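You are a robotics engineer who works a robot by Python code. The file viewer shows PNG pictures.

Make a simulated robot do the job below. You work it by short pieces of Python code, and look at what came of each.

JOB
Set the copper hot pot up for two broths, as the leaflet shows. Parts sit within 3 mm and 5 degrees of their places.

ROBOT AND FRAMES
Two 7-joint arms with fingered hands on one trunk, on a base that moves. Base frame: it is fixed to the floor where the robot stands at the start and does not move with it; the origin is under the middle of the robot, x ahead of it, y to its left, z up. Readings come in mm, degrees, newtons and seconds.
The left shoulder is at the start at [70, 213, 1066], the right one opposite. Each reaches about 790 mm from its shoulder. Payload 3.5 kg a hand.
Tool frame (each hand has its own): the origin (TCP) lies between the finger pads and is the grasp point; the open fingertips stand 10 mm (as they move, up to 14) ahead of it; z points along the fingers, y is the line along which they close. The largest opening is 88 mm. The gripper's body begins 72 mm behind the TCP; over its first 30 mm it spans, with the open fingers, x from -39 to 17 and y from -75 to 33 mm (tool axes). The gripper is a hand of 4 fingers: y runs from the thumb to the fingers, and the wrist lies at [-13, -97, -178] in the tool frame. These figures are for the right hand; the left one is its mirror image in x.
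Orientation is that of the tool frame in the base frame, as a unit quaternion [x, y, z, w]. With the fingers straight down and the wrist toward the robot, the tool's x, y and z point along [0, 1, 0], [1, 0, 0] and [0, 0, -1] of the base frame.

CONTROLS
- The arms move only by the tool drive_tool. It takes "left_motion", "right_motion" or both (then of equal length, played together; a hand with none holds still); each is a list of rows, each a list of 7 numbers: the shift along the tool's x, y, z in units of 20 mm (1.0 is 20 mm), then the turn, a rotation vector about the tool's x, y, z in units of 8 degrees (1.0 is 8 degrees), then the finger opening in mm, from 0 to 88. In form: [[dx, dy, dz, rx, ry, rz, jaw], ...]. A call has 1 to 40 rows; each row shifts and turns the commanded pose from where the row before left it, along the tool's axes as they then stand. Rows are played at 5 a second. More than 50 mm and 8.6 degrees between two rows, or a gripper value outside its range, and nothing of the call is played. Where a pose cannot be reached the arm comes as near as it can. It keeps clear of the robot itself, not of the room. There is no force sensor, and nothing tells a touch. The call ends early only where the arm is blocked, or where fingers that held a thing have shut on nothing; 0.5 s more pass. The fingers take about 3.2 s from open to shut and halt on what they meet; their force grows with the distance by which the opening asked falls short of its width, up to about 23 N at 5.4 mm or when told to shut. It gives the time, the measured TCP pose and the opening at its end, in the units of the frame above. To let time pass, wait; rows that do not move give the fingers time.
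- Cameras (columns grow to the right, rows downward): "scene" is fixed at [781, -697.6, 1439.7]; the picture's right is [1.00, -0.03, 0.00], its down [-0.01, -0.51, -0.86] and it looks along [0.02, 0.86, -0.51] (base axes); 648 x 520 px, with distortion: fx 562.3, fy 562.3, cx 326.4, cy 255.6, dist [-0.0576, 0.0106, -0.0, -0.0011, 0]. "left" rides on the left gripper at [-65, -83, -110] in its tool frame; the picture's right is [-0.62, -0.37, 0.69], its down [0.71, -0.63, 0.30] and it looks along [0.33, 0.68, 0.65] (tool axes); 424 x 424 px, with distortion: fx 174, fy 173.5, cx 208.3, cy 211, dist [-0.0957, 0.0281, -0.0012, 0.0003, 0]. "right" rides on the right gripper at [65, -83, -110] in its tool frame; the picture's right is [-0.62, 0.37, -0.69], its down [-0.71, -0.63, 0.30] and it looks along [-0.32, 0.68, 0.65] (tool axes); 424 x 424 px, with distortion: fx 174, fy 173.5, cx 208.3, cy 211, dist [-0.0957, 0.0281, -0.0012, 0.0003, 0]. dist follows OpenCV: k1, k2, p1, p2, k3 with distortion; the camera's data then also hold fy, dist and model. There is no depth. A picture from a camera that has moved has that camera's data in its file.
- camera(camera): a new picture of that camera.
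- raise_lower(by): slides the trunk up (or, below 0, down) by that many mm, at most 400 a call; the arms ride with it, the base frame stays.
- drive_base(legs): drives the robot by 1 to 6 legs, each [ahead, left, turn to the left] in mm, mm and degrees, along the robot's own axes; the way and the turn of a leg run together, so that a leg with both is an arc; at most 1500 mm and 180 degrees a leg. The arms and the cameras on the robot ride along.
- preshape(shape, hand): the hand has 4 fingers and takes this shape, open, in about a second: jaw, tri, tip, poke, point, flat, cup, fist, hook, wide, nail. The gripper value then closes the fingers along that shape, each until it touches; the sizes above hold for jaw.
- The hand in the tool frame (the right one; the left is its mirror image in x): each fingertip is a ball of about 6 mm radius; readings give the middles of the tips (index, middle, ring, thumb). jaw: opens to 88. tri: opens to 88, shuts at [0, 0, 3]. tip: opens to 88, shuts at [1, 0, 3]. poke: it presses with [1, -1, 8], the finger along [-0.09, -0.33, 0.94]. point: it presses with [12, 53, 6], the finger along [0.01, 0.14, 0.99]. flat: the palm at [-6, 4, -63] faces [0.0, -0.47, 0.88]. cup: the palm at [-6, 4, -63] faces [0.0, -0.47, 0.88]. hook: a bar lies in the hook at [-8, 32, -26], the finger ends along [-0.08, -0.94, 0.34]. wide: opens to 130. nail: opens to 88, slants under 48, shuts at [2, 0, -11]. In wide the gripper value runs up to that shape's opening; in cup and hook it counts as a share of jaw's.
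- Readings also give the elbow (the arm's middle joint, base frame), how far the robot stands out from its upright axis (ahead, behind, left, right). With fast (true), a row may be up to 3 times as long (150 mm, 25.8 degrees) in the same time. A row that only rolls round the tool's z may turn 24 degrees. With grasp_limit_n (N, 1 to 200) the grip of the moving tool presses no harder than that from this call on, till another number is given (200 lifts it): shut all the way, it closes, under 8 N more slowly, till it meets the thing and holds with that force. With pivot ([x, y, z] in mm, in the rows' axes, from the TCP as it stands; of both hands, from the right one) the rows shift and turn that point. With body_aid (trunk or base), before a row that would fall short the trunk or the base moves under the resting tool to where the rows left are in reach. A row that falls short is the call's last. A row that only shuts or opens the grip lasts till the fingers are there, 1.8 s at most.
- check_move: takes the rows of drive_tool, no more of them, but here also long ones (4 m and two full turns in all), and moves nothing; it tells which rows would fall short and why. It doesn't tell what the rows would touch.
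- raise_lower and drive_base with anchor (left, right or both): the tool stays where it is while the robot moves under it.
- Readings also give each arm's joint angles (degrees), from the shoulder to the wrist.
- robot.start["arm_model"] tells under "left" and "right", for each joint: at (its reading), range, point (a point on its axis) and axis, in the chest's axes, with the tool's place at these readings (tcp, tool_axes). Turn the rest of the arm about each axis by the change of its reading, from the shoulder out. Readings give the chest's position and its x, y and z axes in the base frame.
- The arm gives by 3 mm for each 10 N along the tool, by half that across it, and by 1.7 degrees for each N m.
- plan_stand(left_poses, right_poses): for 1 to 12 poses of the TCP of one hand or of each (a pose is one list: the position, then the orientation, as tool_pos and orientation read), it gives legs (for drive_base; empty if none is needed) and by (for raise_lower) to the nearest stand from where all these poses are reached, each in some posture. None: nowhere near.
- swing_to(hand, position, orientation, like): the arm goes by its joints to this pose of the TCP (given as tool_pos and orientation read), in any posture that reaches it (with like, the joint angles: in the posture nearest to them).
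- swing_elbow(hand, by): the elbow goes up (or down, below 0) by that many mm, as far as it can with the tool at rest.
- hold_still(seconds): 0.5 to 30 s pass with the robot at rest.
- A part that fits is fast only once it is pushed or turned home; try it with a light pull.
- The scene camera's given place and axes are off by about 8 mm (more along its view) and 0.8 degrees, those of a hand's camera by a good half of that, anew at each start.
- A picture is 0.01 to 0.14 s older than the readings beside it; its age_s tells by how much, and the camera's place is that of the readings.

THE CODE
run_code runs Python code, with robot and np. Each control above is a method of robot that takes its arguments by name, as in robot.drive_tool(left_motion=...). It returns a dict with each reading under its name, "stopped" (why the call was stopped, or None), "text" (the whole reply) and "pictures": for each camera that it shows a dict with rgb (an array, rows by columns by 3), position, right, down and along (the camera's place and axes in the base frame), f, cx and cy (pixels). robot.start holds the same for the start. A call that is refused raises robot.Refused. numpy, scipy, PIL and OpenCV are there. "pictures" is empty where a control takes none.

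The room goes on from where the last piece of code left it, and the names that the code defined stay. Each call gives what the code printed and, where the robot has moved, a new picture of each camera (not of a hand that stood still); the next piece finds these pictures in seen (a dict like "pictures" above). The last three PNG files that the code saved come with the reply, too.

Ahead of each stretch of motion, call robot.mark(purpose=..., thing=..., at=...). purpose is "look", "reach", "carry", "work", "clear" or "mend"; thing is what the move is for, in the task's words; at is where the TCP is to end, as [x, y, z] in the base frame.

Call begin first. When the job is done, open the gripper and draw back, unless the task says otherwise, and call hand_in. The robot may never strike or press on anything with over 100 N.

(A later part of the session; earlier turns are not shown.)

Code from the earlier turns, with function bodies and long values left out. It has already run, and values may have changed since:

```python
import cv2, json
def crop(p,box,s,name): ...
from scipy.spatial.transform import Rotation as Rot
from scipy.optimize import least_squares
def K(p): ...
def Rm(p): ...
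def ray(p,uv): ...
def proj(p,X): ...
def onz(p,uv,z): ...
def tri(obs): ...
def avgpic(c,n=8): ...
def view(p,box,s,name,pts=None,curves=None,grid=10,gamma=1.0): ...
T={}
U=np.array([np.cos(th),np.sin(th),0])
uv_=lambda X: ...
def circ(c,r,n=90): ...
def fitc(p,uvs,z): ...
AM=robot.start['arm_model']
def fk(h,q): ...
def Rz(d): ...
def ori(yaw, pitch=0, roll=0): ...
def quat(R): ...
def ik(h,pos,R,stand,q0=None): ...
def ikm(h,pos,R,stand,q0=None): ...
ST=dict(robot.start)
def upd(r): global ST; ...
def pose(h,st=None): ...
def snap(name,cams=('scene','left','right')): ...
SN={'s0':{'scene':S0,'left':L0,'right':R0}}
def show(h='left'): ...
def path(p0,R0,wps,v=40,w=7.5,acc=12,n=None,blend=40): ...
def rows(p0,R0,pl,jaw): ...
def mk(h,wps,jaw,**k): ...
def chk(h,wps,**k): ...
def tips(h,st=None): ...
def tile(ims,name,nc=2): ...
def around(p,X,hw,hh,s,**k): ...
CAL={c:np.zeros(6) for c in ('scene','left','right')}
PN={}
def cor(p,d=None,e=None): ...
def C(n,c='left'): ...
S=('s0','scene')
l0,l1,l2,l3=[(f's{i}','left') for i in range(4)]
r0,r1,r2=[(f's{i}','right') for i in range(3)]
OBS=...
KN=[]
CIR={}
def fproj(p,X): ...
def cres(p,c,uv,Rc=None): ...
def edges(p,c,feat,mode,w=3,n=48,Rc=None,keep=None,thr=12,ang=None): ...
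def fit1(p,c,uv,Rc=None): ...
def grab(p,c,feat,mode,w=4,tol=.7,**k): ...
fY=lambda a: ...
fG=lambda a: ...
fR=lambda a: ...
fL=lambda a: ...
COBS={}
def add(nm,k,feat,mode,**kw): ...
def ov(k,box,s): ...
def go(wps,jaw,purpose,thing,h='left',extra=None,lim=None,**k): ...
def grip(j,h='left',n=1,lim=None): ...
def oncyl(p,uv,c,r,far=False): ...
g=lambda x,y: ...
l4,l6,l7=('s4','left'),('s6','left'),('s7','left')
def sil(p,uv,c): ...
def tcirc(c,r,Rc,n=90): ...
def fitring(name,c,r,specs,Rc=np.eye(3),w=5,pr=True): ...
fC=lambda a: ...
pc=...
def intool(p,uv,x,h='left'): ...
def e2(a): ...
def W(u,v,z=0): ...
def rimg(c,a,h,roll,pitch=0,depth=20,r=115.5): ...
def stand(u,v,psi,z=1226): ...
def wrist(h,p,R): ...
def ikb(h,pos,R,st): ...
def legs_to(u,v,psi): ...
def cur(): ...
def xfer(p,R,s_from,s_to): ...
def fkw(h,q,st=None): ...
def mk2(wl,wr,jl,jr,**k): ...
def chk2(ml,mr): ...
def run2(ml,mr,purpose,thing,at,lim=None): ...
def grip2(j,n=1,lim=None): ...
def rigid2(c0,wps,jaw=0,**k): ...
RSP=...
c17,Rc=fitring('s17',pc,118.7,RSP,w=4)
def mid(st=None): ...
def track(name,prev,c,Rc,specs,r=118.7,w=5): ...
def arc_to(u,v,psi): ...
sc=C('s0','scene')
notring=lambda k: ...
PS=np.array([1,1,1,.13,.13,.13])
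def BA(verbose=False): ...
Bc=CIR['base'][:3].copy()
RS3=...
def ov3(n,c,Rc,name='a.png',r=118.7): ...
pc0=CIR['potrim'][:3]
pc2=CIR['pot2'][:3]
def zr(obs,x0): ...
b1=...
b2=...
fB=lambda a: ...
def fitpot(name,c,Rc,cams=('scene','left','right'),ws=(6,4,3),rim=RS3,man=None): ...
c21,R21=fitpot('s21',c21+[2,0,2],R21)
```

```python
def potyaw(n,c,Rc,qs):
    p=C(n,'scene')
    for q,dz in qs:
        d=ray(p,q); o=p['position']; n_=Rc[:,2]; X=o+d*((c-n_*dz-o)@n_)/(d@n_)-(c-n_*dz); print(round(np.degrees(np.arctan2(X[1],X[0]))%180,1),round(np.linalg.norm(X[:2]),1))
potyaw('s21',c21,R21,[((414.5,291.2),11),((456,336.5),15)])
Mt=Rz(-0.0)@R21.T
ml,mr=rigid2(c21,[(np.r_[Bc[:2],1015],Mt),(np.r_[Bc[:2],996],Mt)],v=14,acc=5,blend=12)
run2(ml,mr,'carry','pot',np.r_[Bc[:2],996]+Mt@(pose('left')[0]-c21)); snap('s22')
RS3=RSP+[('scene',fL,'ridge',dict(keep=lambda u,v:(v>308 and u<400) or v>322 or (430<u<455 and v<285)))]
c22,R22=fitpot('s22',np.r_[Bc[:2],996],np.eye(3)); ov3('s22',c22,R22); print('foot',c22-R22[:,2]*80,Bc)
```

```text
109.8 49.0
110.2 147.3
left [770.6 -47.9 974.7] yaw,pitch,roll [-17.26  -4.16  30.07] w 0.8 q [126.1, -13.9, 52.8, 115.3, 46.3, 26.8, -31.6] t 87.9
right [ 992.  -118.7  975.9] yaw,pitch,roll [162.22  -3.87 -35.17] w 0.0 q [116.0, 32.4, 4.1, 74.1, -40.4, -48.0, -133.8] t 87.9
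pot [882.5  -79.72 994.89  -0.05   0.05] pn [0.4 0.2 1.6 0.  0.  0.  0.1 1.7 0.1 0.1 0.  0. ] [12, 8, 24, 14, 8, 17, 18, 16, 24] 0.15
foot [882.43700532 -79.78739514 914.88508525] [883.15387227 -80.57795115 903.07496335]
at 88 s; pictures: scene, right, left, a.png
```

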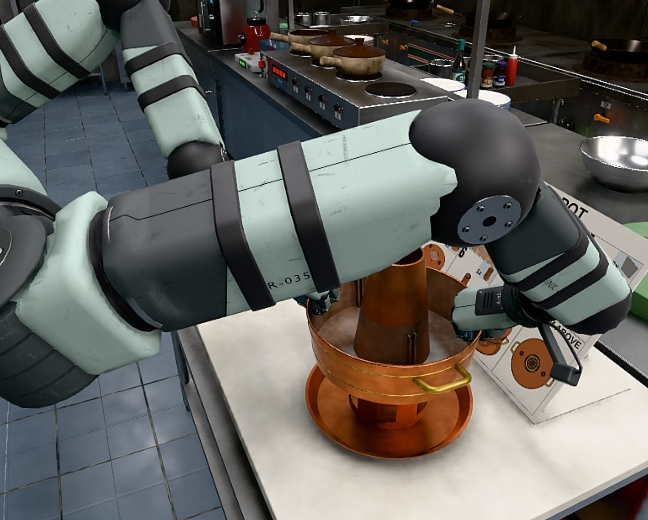

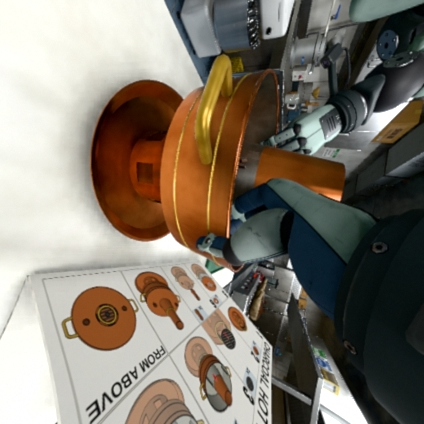

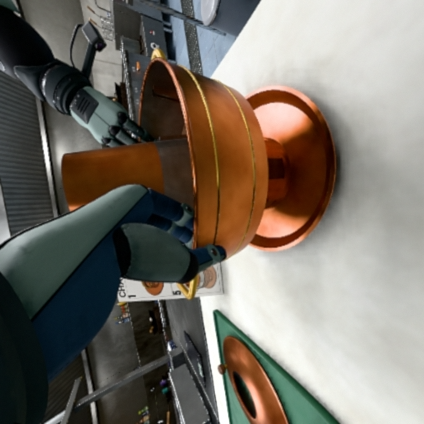

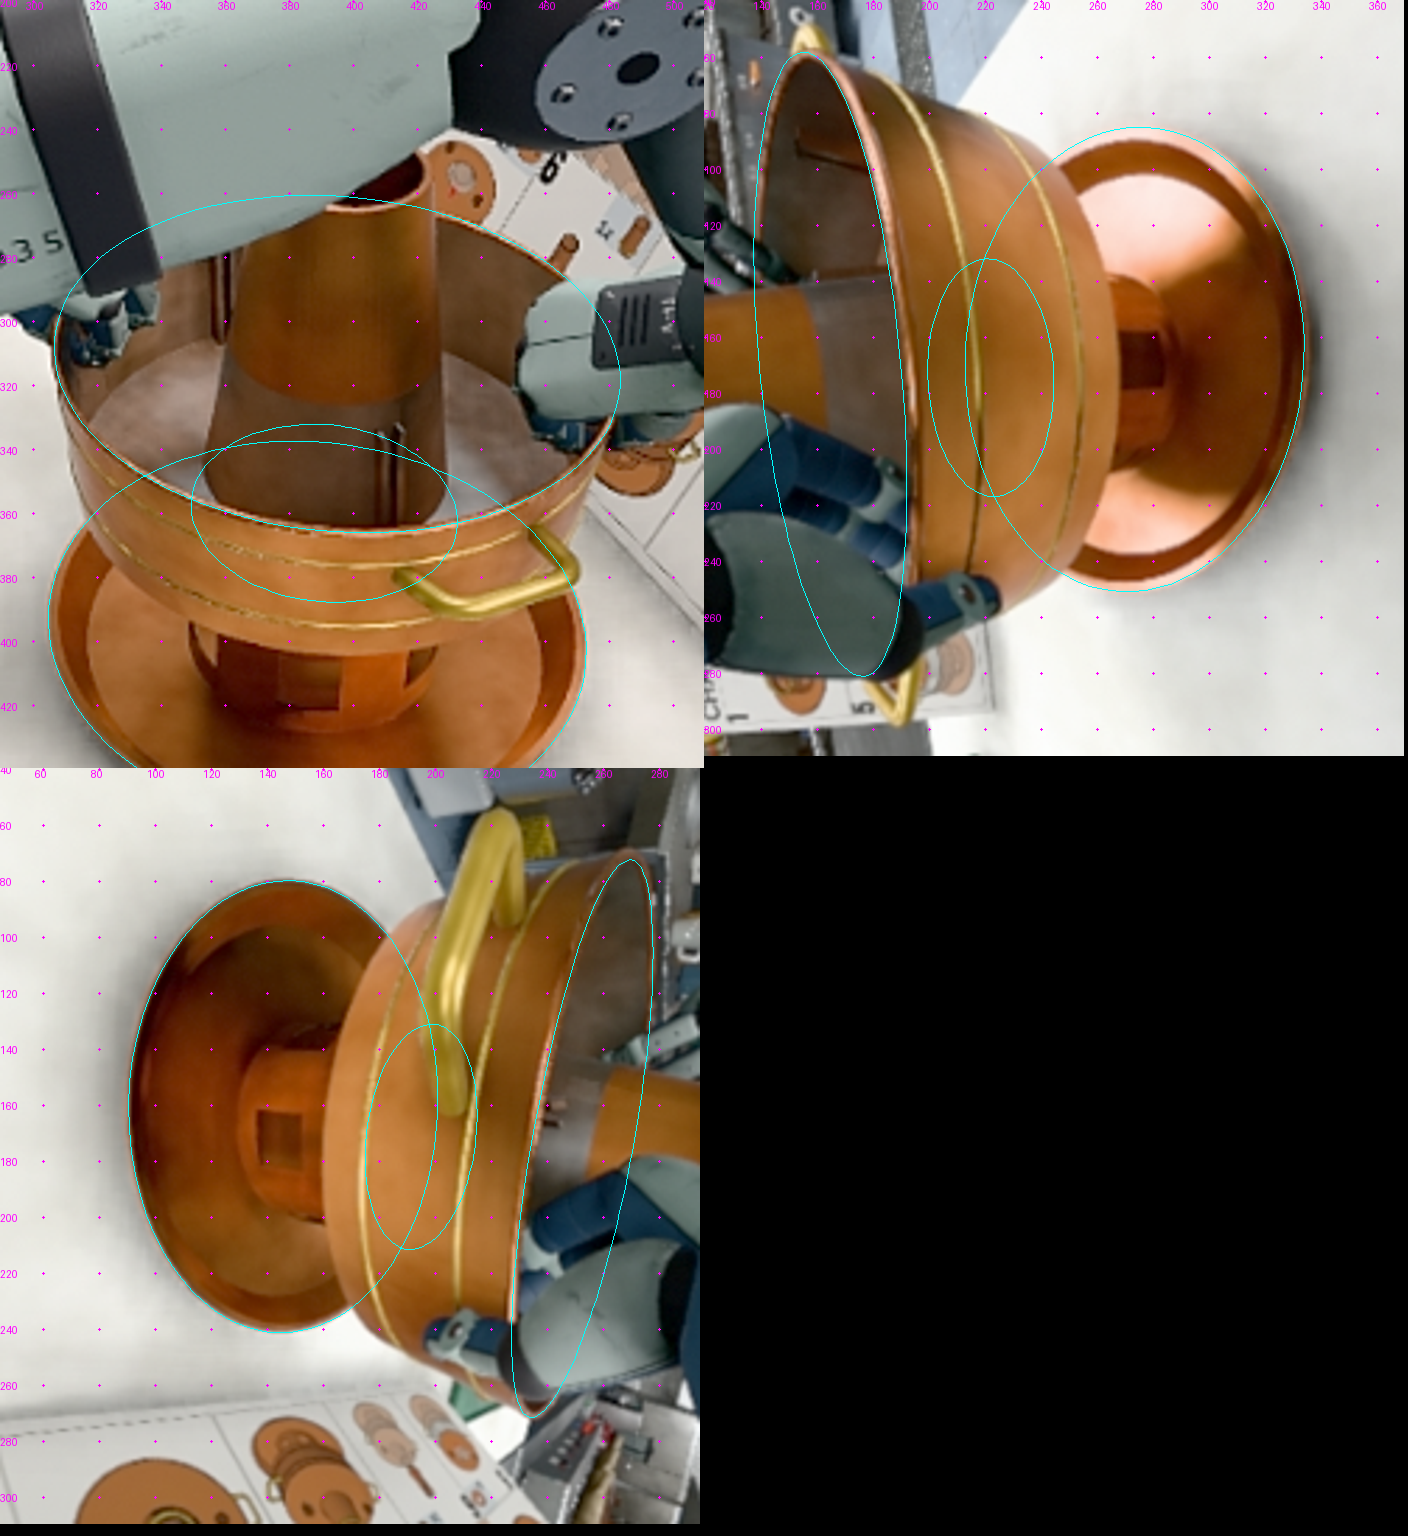

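```python
ml,mr=rigid2(c22,[(np.r_[Bc[:2],991],np.eye(3)),(np.r_[Bc[:2],970],np.eye(3))],v=6,acc=3,blend=2)
run2(ml,mr,'carry','pot',np.r_[Bc[:2],970]+(pose('left')[0]-c22)); snap('s23')
RS3=RSP+[('scene',fL,'ridge',dict(keep=lambda u,v:(v>324 and u<400) or v>340 or (428<u<455 and v<298)))]
c23,R23=fitpot('s23',np.r_[Bc[:2],972],np.eye(3)); ov3('s23',c23,R23); print('foot',c23-R23[:,2]*80,Bc,mid()); print(ST['left_fingertips'],ST['right_fingertips'],ST['chest axes'],SN['s22']['left']['st']['chest axes'])
```

```text
left [772.4 -48.6 954.8] yaw,pitch,roll [-17.18  -3.53  30.5 ] w 0.8 q [120.0, -13.7, 52.7, 113.1, 48.9, 31.0, -33.3] t 89.5
right [ 990.5 -119.1  955.5] yaw,pitch,roll [162.44  -4.13 -35.64] w 0.0 q [112.0, 32.6, 5.1, 71.7, -41.2, -47.2, -134.9] t 89.5
pot [883.13 -79.8  976.79   0.06   0.12] pn [ 0.5  0.9  1.6  0.  -0.   0.  -0.6  1.5  0.8  0.  -0.   0. ] [11, 11, 24, 13, 11, 18, 20, 15, 19] 0.17
foot [882.95655967 -79.71376995 896.79002141] [883.15387227 -80.57795115 903.07496335] [881.45 -83.85 955.15]
[[-5.7, 6.9, 2.8], [10.0, 5.9, 2.7], [22.8, 5.7, -1.0], [1.1, -4.2, 1.6]] [[5.1, 5.1, 2.6], [-9.4, 5.0, 3.2], [-23.0, 4.1, -0.2], [-0.1, -4.7, 2.3]] [[0.7777, 0.6286, -0.0029], [-0.6286, 0.7777, 0.0012], [0.003, 0.0009, 1.0]] [[0.7776, 0.6287, -0.0051], [-0.6287, 0.7776, 0.0023], [0.0054, 0.0014, 1.0]]
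at 89 s; pictures: scene, right, left, a.png
```

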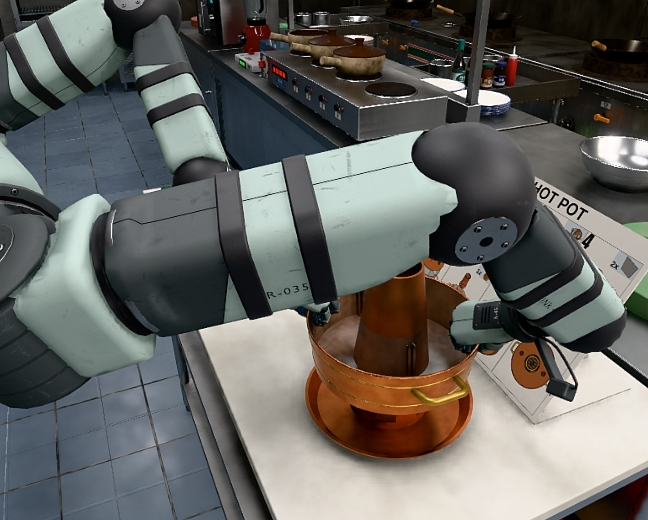

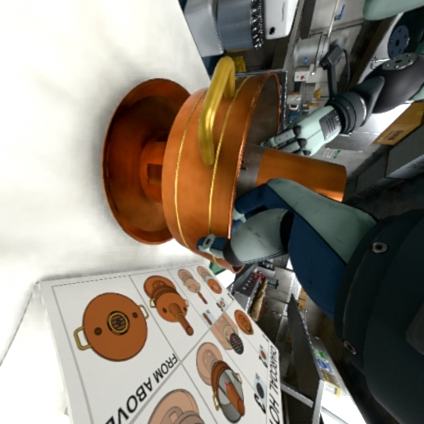

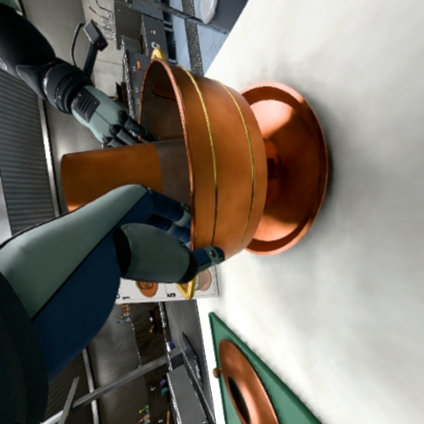

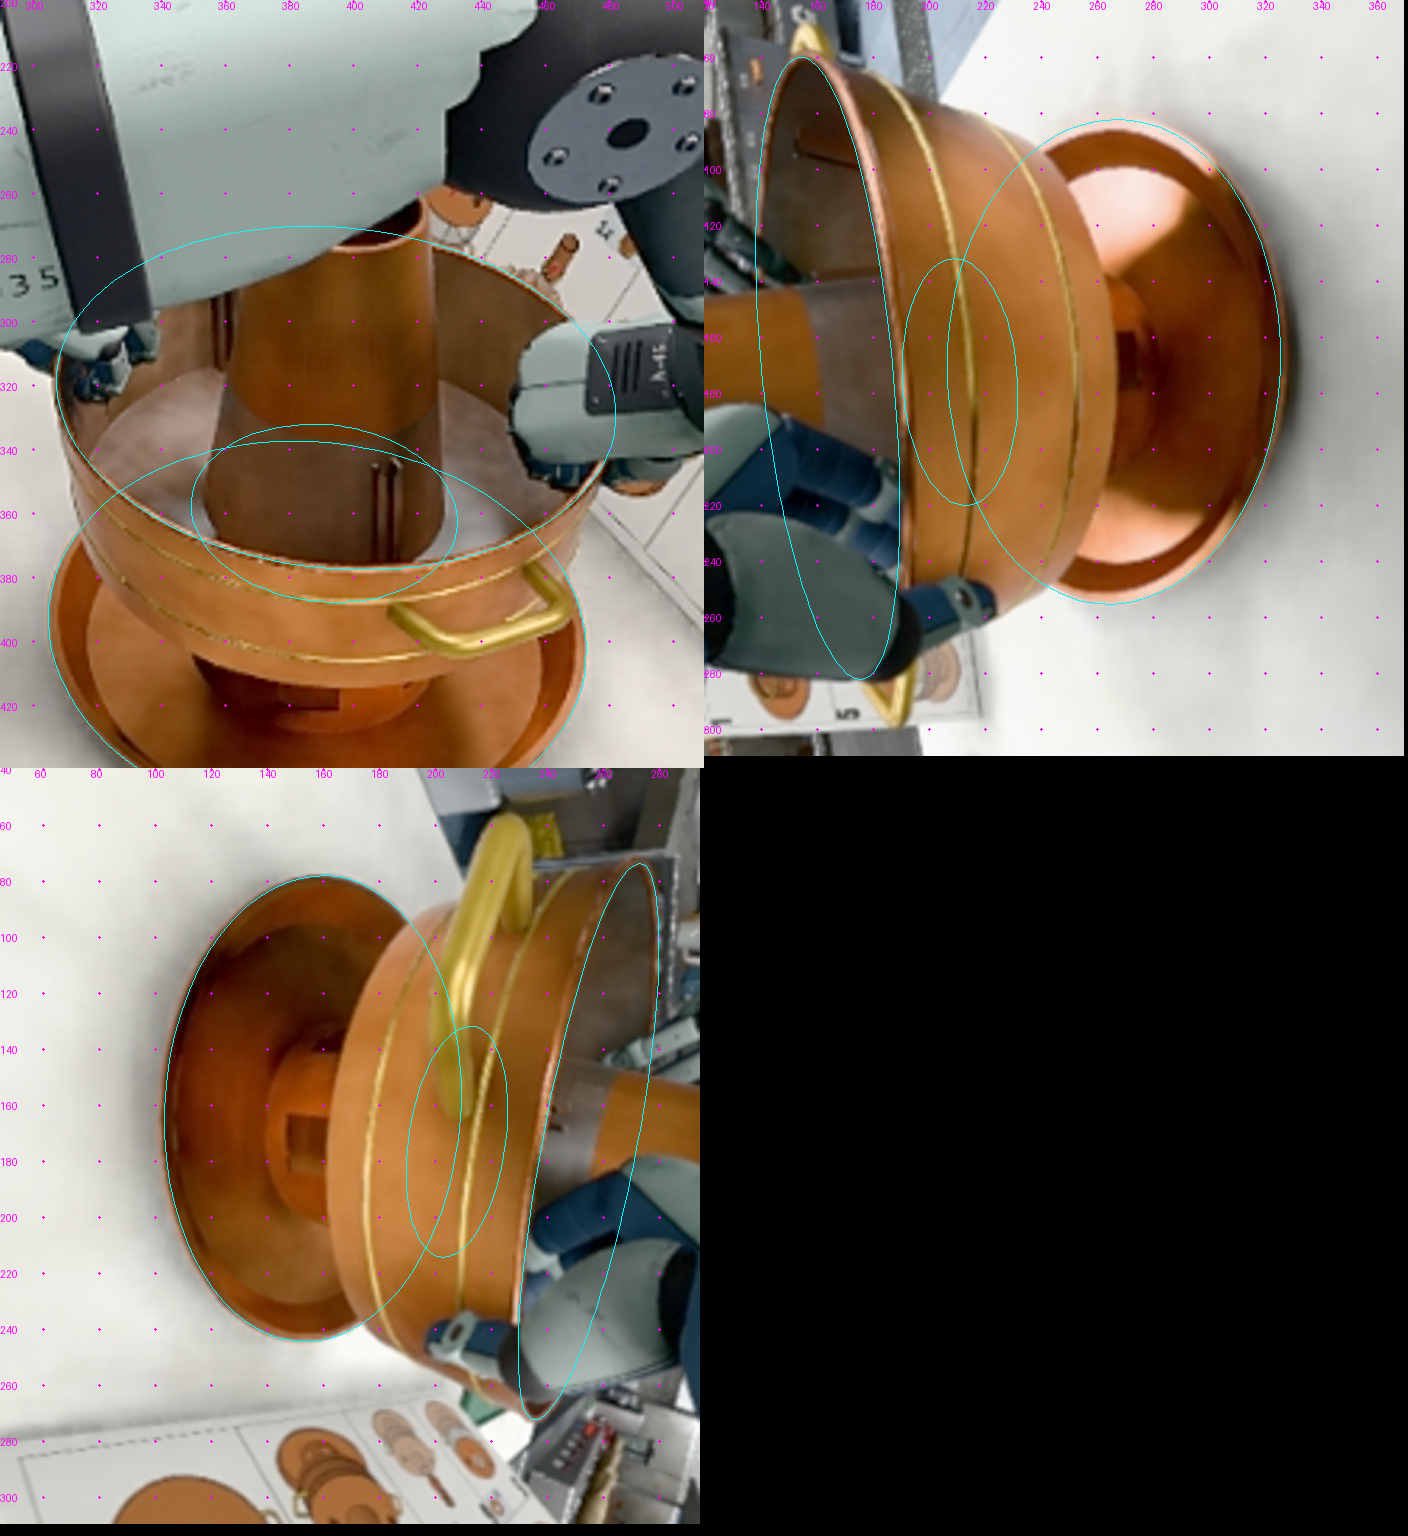

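```python
PC=c23.copy(); PY=110.2
def ikc(h,pos,R,st,q0):
    x,y,hd,zc=st
    p=Rz(-hd)@(np.array(pos)-[x,y,zc])-[2.8,0,0]; Rl=Rz(-hd)@R
    lo,hi=np.array(AM[h]['range']).T; q0=np.array(q0,float)
    def f(q):
        a,b,_=fk(h,q); mg=np.minimum(q-lo,hi-q); return np.r_[(a-p)*.1,Rot.from_matrix(b@Rl.T).as_rotvec()*20,0.3*np.exp(-mg/15),(q-q0)*0.001]
    s=least_squares(f,q0,bounds=(lo,hi),max_nfev=80)
    return s.x.round(),round(np.linalg.norm(s.fun[:6])*10,1),round(np.minimum(s.x-lo,hi-s.x).min())
dA=(T['divA1']+T['divA2'])/2; dB=(T['divB1']+T['divB2'])/2; print([uv_(T[k]) for k in('divA1','divA2','divB1','divB2')])
far=PC-85*e2(PY); near=PC+78*e2(PY)
for D in [(245,-280,-20),(240,-300,-15),(235,-300,-22)]:
    sD=stand(*D); print(D)
    for n,p,y,q0 in [('A',dA-[0,0,10],23.3,[130,60,-70,110,-60,30,-50]),('Aup',dA+[0,0,80],23.3,[130,60,-70,110,-60,30,-50]),('B',dB-[0,0,10],23.3,[130,60,-70,110,-60,30,-50]),('far',far-[0,0,15],20,[110,0,30,60,50,-10,20]),('farup',far+[0,0,70],20,[110,0,30,60,50,-10,20]),('near',near,20,[110,0,30,60,50,-10,20])]:
        print(n,*ikc('left',p,ori(y),sD,q0))
    X=lambda p,y:xfer(p,ori(y),sD,cur())
    w=[(pose('left')[0]+[0,0,70],pose('left')[1]),X(W(799,-162,1050),3),X(W(730,100,1000),23),X(dA+[0,0,40],23),X(dA-[0,0,10],23),X(dA+[0,0,40],23),X(W(800,60,1030),23),X(W(780,-350,1140),20),X(far+[0,0,140],20),X(far-[0,0,15],20),X(far+[0,0,120],20),X(W(780,-350,1100),20),X(W(780,50,1030),23),X(dB+[0,0,40],23),X(dB-[0,0,10],23),X(dB+[0,0,40],23),X(W(800,60,1030),23),X(near+[0,0,70],20),X(near-[0,0,15],20)]
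    print(chk('left',w))
```

```text
[array([659.6, 111. , 883.1]), array([658.7, 177.1, 883.6]), array([659. , 209.8, 884.2]), array([659.2, 276.3, 883.1])]
(245, -280, -20)
A [134.  56. -63. 113. -53.  20. -58.] 0.0 31
Aup [143.  41. -78. 122. -59.  12. -54.] 0.0 22
B [136.  65. -70.  90. -56.   7. -49.] 0.0 28
far [105. -13.  58.  66.  67.  10.   7.] 0.1 10
farup [119. -13.  55.  70.  66.  -4.  10.] 0.1 10
near [124.   8.  39. 108.  50.  14.  19.] 0.0 31
every row is in reach
(240, -300, -15)
A [130.  52. -55. 109. -49.  18. -54.] 0.0 35
Aup [140.  38. -70. 117. -56.  10. -50.] 0.0 27
B [131.  63. -60.  86. -51.   3. -47.] 0.0 33
far [102. -14.  63.  63.  68.  13.   1.] 0.1 9
farup [117. -15.  59.  67.  67.  -1.   4.] 0.1 8
near [122.   7.  42. 104.  50.  14.  14.] 0.0 30
every row is in reach
(235, -300, -22)
A [135.  59. -67. 108. -54.  17. -55.] 0.0 30
Aup [144.  44. -82. 116. -60.   9. -52.] 0.0 24
B [136.  69. -73.  82. -57.   4. -45.] 0.0 27
far [109.  -8.  52.  75.  63.   8.  13.] 0.0 15
farup [122.  -8.  51.  78.  62.  -4.  13.] 0.0 15
near [126.  13.  34. 111.  48.  16.  18.] 0.0 33
every row is in reach
at 89 s; pictures: scene
```

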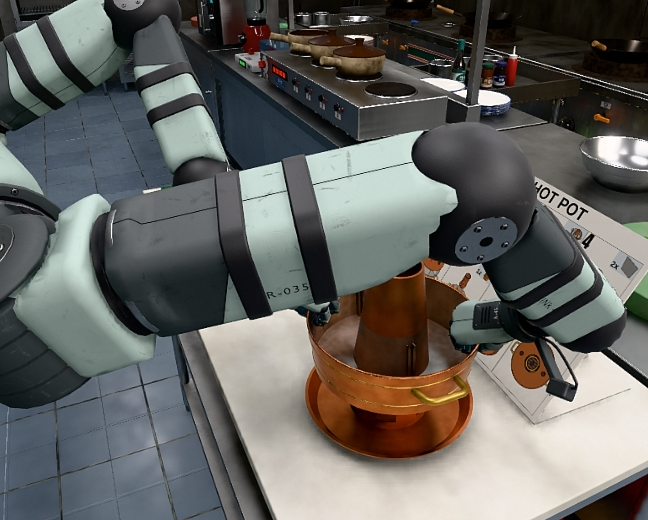

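```python
robot.mark(purpose='clear',thing='pot',at=ST['left_tool_pos'])
grip2(26)
def rf(x,y,z,yaw,**k): return xfer([x,y,z],ori(yaw,**k),(0,0,0,0),cur())
pl,Rl=pose('left'); pr,Rr=pose('right')
wl=[(pl-Rl[:,2]*70,Rl),rf(480,280,1050,0)]
wr=[(pr-Rr[:,2]*70,Rr),(W(790,-572,1025),ori(23.3+95,0,-15)),rf(425,-245,1020,31)]
print(uv_(wl[-1][0]),uv_(wr[0][0]),uv_(wr[-1][0]))
ml,mr=mk2(wl,wr,26,26,v=36,acc=10,blend=25)
run2(ml,mr,'clear','pot',wl[-1][0]); snap('s24')
```

```text
left [772.  -49.4 950.8] yaw,pitch,roll [-16.97  -3.94  30.27] w 28.1 q [119.5, -13.9, 52.3, 112.7, 48.5, 30.9, -33.6] t 91.8
[[-5.2, 18.7, 3.0], [9.3, 19.5, 3.5], [22.9, 19.5, 0.1], [0.1, -19.3, 1.9]]
right [ 990.2 -120.4  948.9] yaw,pitch,roll [162.21  -4.11 -35.31] w 26.7 q [111.3, 32.4, 5.2, 71.4, -41.0, -47.1, -134.9] t 91.8
[[5.5, 19.1, 2.9], [-10.2, 19.4, 3.0], [-23.2, 19.6, 0.4], [0.3, -19.4, 1.5]]
[ 639.6  -16.4 1050. ] [ 832.1 -530.1 1005.9] [ 727.8 -536.8 1020. ]
left [ 593.2  239.9 1048.7] yaw,pitch,roll [38.82  0.05 -0.1 ] w 28.1 q [141.8, 57.3, 38.4, 124.4, 52.1, 14.1, -31.4] t 96.8
right [ 880.7 -205.5 1019.9] yaw,pitch,roll [70.19  0.11  0.02] w 26.7 q [156.4, 30.6, -11.3, 131.7, -9.1, 3.6, -58.5] t 96.8
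at 97 s; pictures: scene, right, left
```

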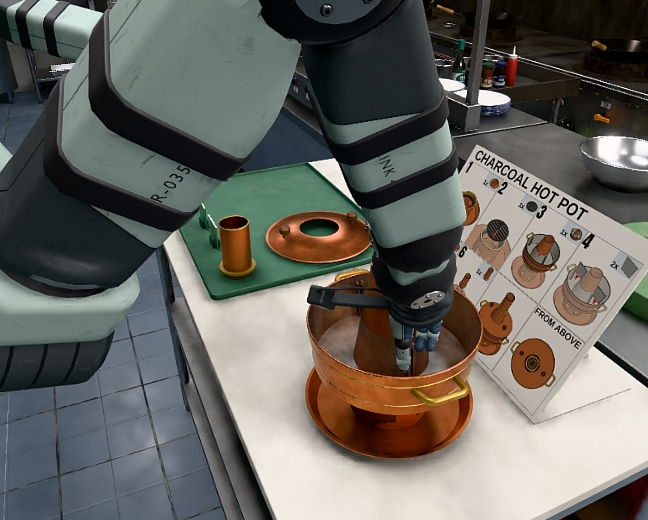

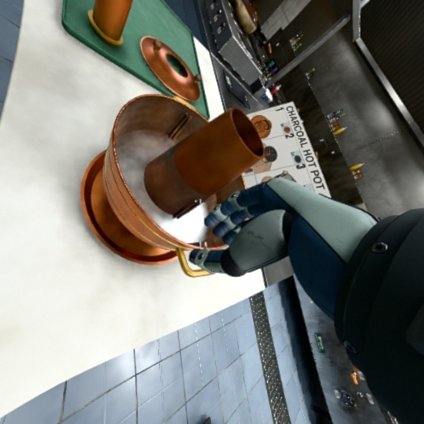

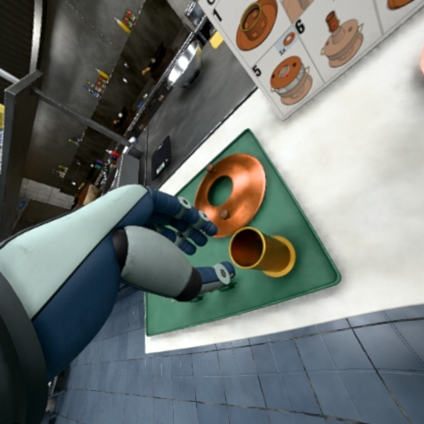

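```python
sD=stand(238,-300,-20)
lg=arc_to(238,-300,-20); print(lg)
robot.mark(purpose='reach',thing='divider',at=xfer(*pose('left'),cur(),sD)[0].round().tolist())
r=upd(robot.drive_base(legs=lg)); print(ST['robot x, y, heading'],uv_(np.r_[ST['robot x, y, heading'][:2],0])); show(); snap('s25');
w=[(W(770,60,1030),ori(20)),(dA+[0,0,90],ori(23.6)),(dA+[0,0,30],ori(23.6)),(dA-[0,0,10],ori(23.6)),(dA+[0,0,100],ori(23.6)),(W(800,40,1060),ori(23)),(W(780,-330,1150),ori(20)),(far+[0,0,165],ori(20)),(far-[0,0,15],ori(20))]
print(chk('left',w))
```

```text
[[-19.301152086343375, 116.38440986787916, -35.599999999999994]]
[334.4, -179.4, 3.6] [ 236.2 -297.     0. ]
left [ 797.6  127.  1050.1] yaw,pitch,roll [ 3.56  0.16 -0.01] w 28.1 q [141.7, 57.3, 38.4, 124.4, 52.1, 14.1, -31.5] t 99.2
every row is in reach
at 99 s; pictures: scene, right, left
```

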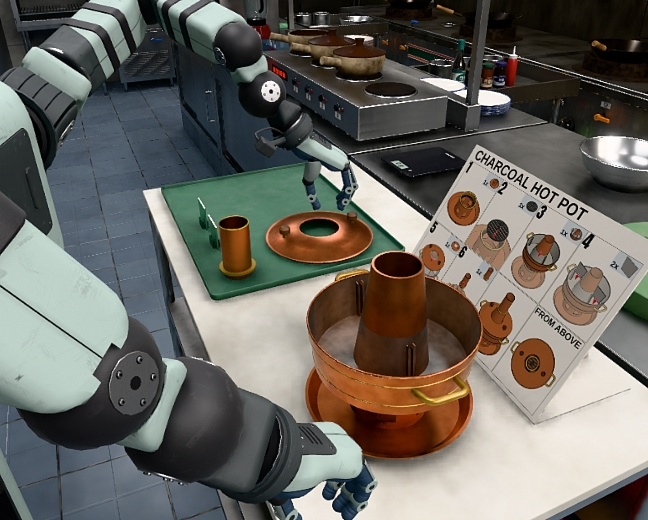

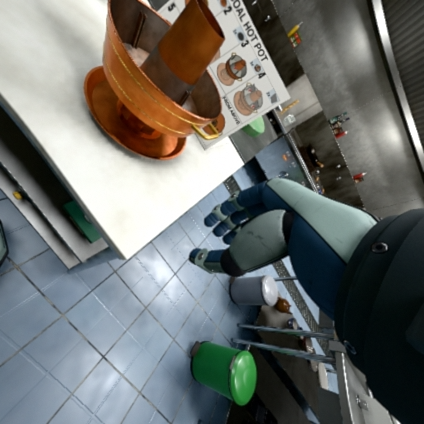

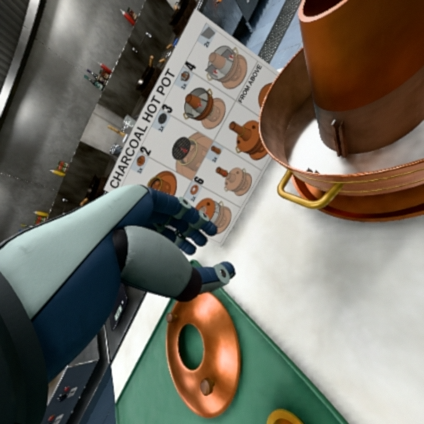

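```python
Rd=ori(23.6); gA=dA-Rd@[7,0,0]
go([(W(770,60,1030),ori(20)),(gA+[0,0,90],Rd),(gA+[0,0,26],Rd)],26,'reach','divider',v=40,acc=12,blend=45)
snap('s26',('scene','left'))
around(C('s26'),dA-[0,0,25],70,70,8,pts=[T['divA1'],T['divA2'],T['divB1'],T['divB2']],gamma=.7).save('a.png')
tile([view(C('s25','scene'),(335,265,385,325),11,None,gamma=.55),view(C('s25','scene'),(390,330,475,410),9,None,gamma=.55),view(C('s25'),(270,105,365,215),7,None,gamma=.55),view(C('s24','right'),(160,90,230,230),5.5,None,gamma=.55)],'b.png')
```

```text
left [551.9 387.8 907.7] yaw,pitch,roll [23.41 -0.03 -0.16] w 28.1 q [117.2, 135.7, 67.1, 114.0, 56.3, 16.4, -99.2] t 102.9
["left joints allow a turn about the tool's z of: [70.0, -40.0]"]
at 103 s; pictures: scene, left, a.png, b.png
```

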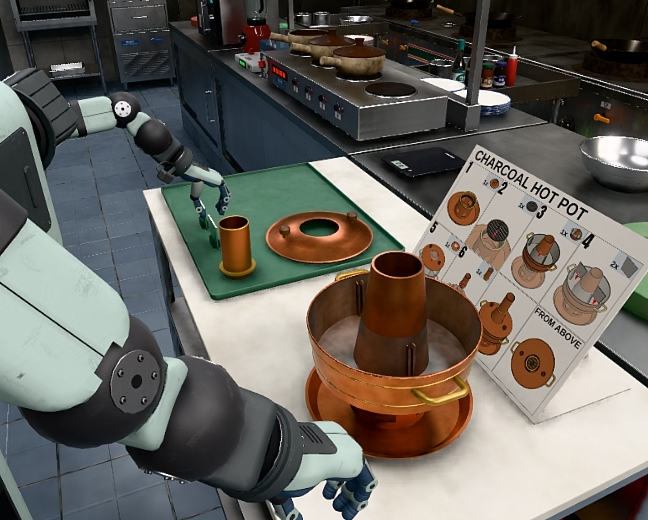

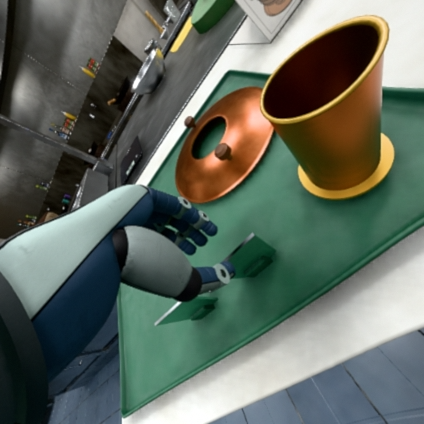

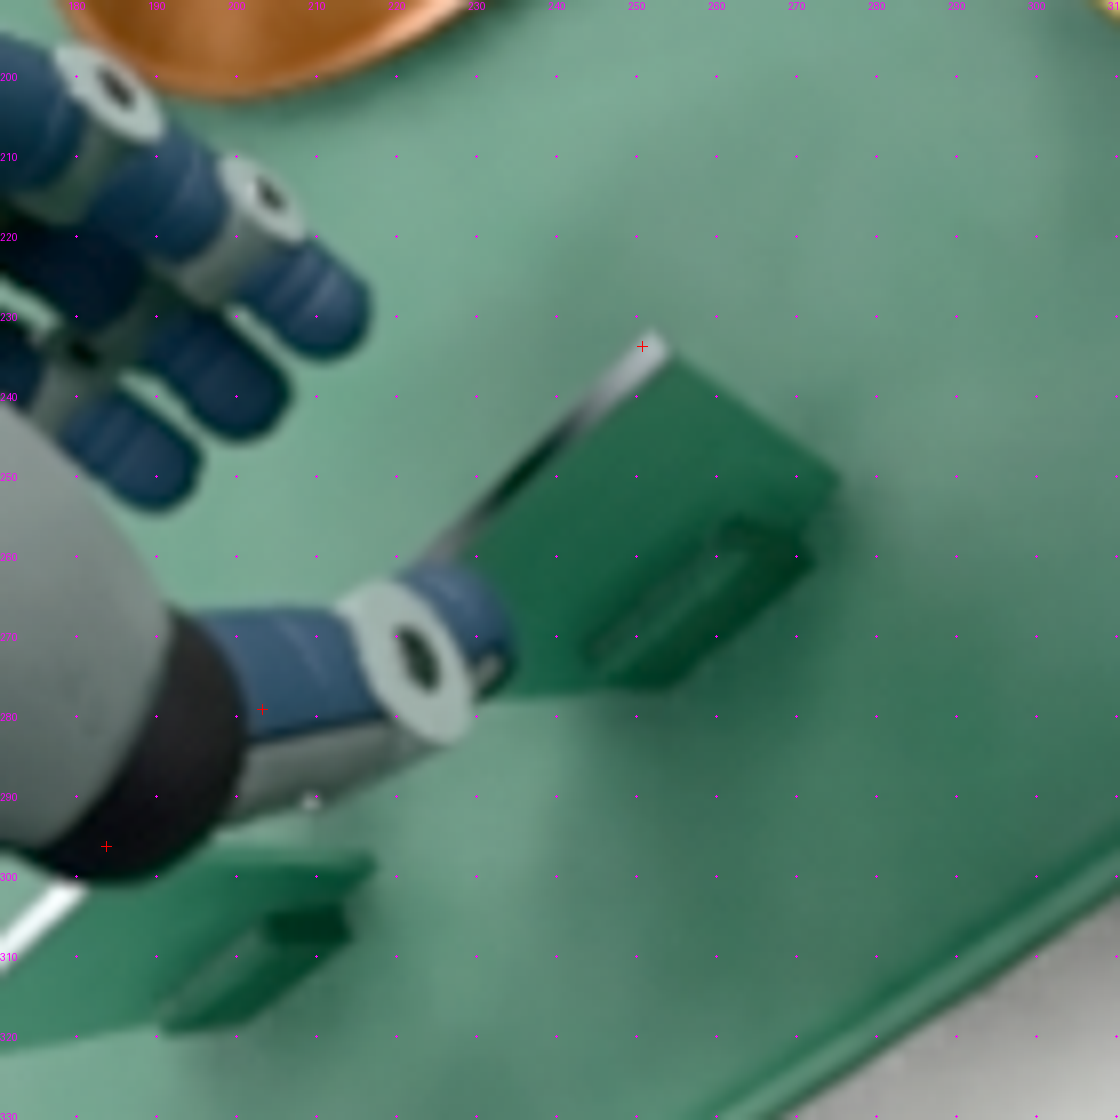

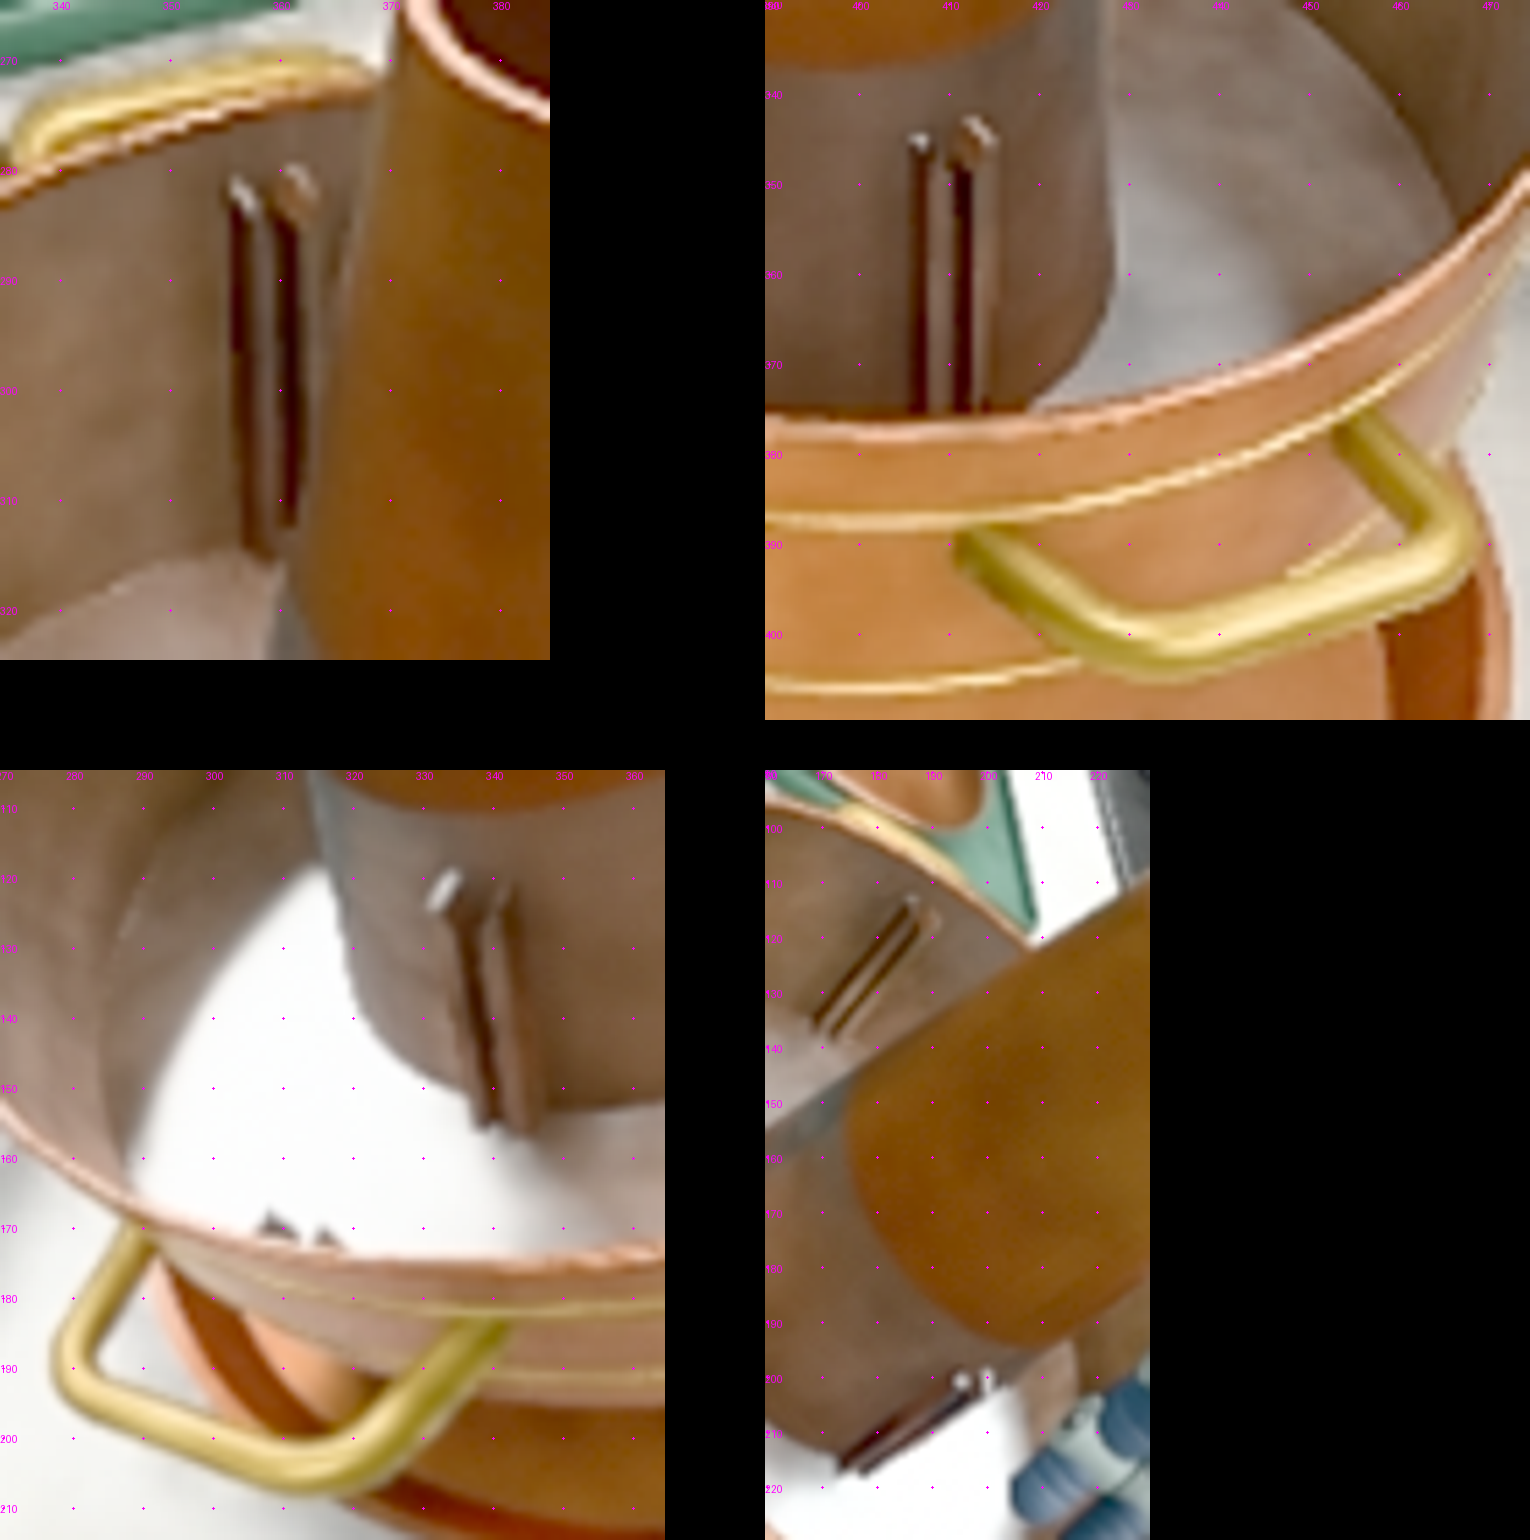

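```python
def onpl(p,uv,X0,n):
    d=ray(p,uv);o=p['position'];return o+d*((X0-o)@n)/(d@n)
L26=C('s26'); X0=657.7*U
print('A s26',[uv_(onpl(L26,q,X0,U)) for q in [(254.5,234.3),(275.5,250.5),(243,277),(234,277.8)]], uv_(onz(L26,(253.2,233),883.5)),uv_(onz(L26,(225,260.3),883.5)))
print('A s0',[uv_(onpl(C('s0'),q,X0,U)) for q in [(260.3,219),(270.3,228.3),(262,246.2),(248,245.5)]])
print('B s2',[uv_(onpl(C('s2'),q,660.7*U,U)) for q in [(296.8,383),(315,369),(353,372.5),(358,394)]])
view(C('s20'),(285,210,360,280),9,'a.png',gamma=.7)
S25=C('s25','scene')
PC,Rp_=fitpot('s25',PC,np.eye(3),rim=[('scene',0,0,dict(keep=lambda u,v:not(366<u<428 and v<290))),('left',0,0,dict(keep=lambda u,v:u<300 or v>150))],ws=(4,3))
for p,q in [(S25,(356.3,281.7)),(S25,(361.8,280.6)),(S25,(406.5,344.8)),(S25,(413.3,343.7)),(C('s25'),(333,121.5)),(C('s24','right'),(197.7,200.7)),(C('s24','right'),(188,114.5))]:
    X=onz(p,q,PC[2]-11)-PC; print(q,(Rz(-PY)@X).round(1))
for p,q in [(S25,(450,397.5)),(C('s25'),(296,199.3))]:
    X=onz(p,q,PC[2]-16)-PC; print(q,(Rz(-PY)@X).round(1))
print(ST['left_elbow'])
```

```text
A s26 [array([657.7, 109.1, 881.6]), array([657.7, 117.6, 822.9]), array([657.7, 167.6, 825.7]), array([657.7, 170.2, 841. ])] [658.4 108.8 883.5] [657.9 145.6 883.5]
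A s0 [array([657.7, 110.8, 883.3]), array([657.7, 118.7, 825. ]), array([657.7, 167.4, 823.7]), array([657.7, 176.1, 882. ])]
B s2 [array([660.7, 275.4, 882.5]), array([660.7, 266.1, 825.6]), array([660.7, 217.5, 825.6]), array([660.7, 209.3, 884.5])]
pot [882.21 -81.08 978.48   0.27   0.37] pn [ 0.2  0.3  0.3  0.   0.   0.   0.1  0.1  0.4 -0.  -0.  -0. ] [10, 9, 38, 6, 5, 18, 17, 12] 0.13
(356.3, 281.7) [112.2   5.7 -11. ]
(361.8, 280.6) [111.9  -3.5 -11. ]
(406.5, 344.8) [-48.2   4.1 -11. ]
(413.3, 343.7) [-49.5  -5.2 -11. ]
(333, 121.5) [ 50.2  -3.7 -11. ]
(197.7, 200.7) [-51.1   0.4 -11. ]
(188, 114.5) [111.4   2.6 -11. ]
(450, 397.5) [-147.1   -1.7  -16. ]
(296, 199.3) [146.    2.4 -16. ]
[213.9, 252.2, 1128.5]
at 103 s; pictures: a.png
```

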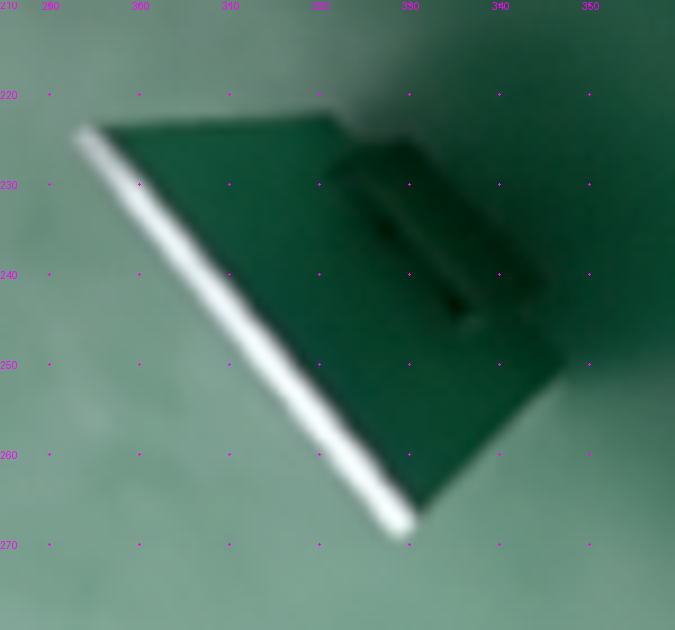

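```python
dA=W(658.5,142.7,883.3); gA=dA-Rd@[7,0,0]-[0,0,8.5]
go([(gA,Rd)],22,'reach','divider',v=14,acc=6)
grip(0,n=2,lim=8); snap('s27',('scene','left'))
def plate(c,Rc,side=0):  # c: top middle; Rc columns: along, normal, down
    return np.array([[-33,side,0],[-24.5,side,59.5],[24.5,side,59.5],[33,side,0],[-33,side,0]])@Rc.T+c
def dens(P,n=12): return np.concatenate([np.linspace(a,b,n) for a,b in zip(P[:-1],P[1:])])
p,R=pose('left'); dofs=R.T@(dA-p); print(dofs)
go([(p+[0,0,45],R)],0,'carry','divider',v=16,acc=6); snap('s28',('scene','left')); print(ST['left_fingertips'])
ims=[]
for n in ('s27','s28'):
    p,R=pose('left',SN[n]['left']['st']); c=p+R@dofs
    ims+=[around(C(n),c-[0,0,25],50,50,7,curves=[dens(plate(c,R,-1.5))],gamma=.7),around(C(n,'scene'),c-[0,0,25],25,25,14,curves=[dens(plate(c,R,-1.5))],gamma=.7)]
tile(ims,'a.png')
```

```text
left [550.6 383.9 873.5] yaw,pitch,roll [23.92 -0.1  -0.06] w 21.6 q [116.8, 136.1, 59.8, 112.0, 48.2, 17.5, -102.9] t 104.1
["left joints allow a turn about the tool's z of: [80.0, -50.0]"]
left [551.1 384.3 873.6] yaw,pitch,roll [23.67 -0.06  0.1 ] w 0.9 q [116.8, 136.1, 59.9, 112.0, 48.2, 17.4, -103.0] t 105.7
[[-5.1, 4.2, 3.4], [9.4, 4.2, 2.9], [22.8, 4.4, 1.1], [-0.5, -7.5, 2.3]]
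[ 7.74008982  0.37517988 -9.68747014]
left [551.1 386.  919. ] yaw,pitch,roll [23.83 -0.16  0.03] w 0.0 q [112.5, 134.6, 69.8, 116.3, 55.3, 15.5, -95.5] t 107.3
["left joints allow a turn about the tool's z of: [80.0, -40.0]"]
[[-4.6, 3.7, 3.6], [9.4, 3.5, 2.5], [23.0, 3.0, -0.2], [-0.5, -7.5, 2.3]]
at 107 s; pictures: scene, left, a.png
```

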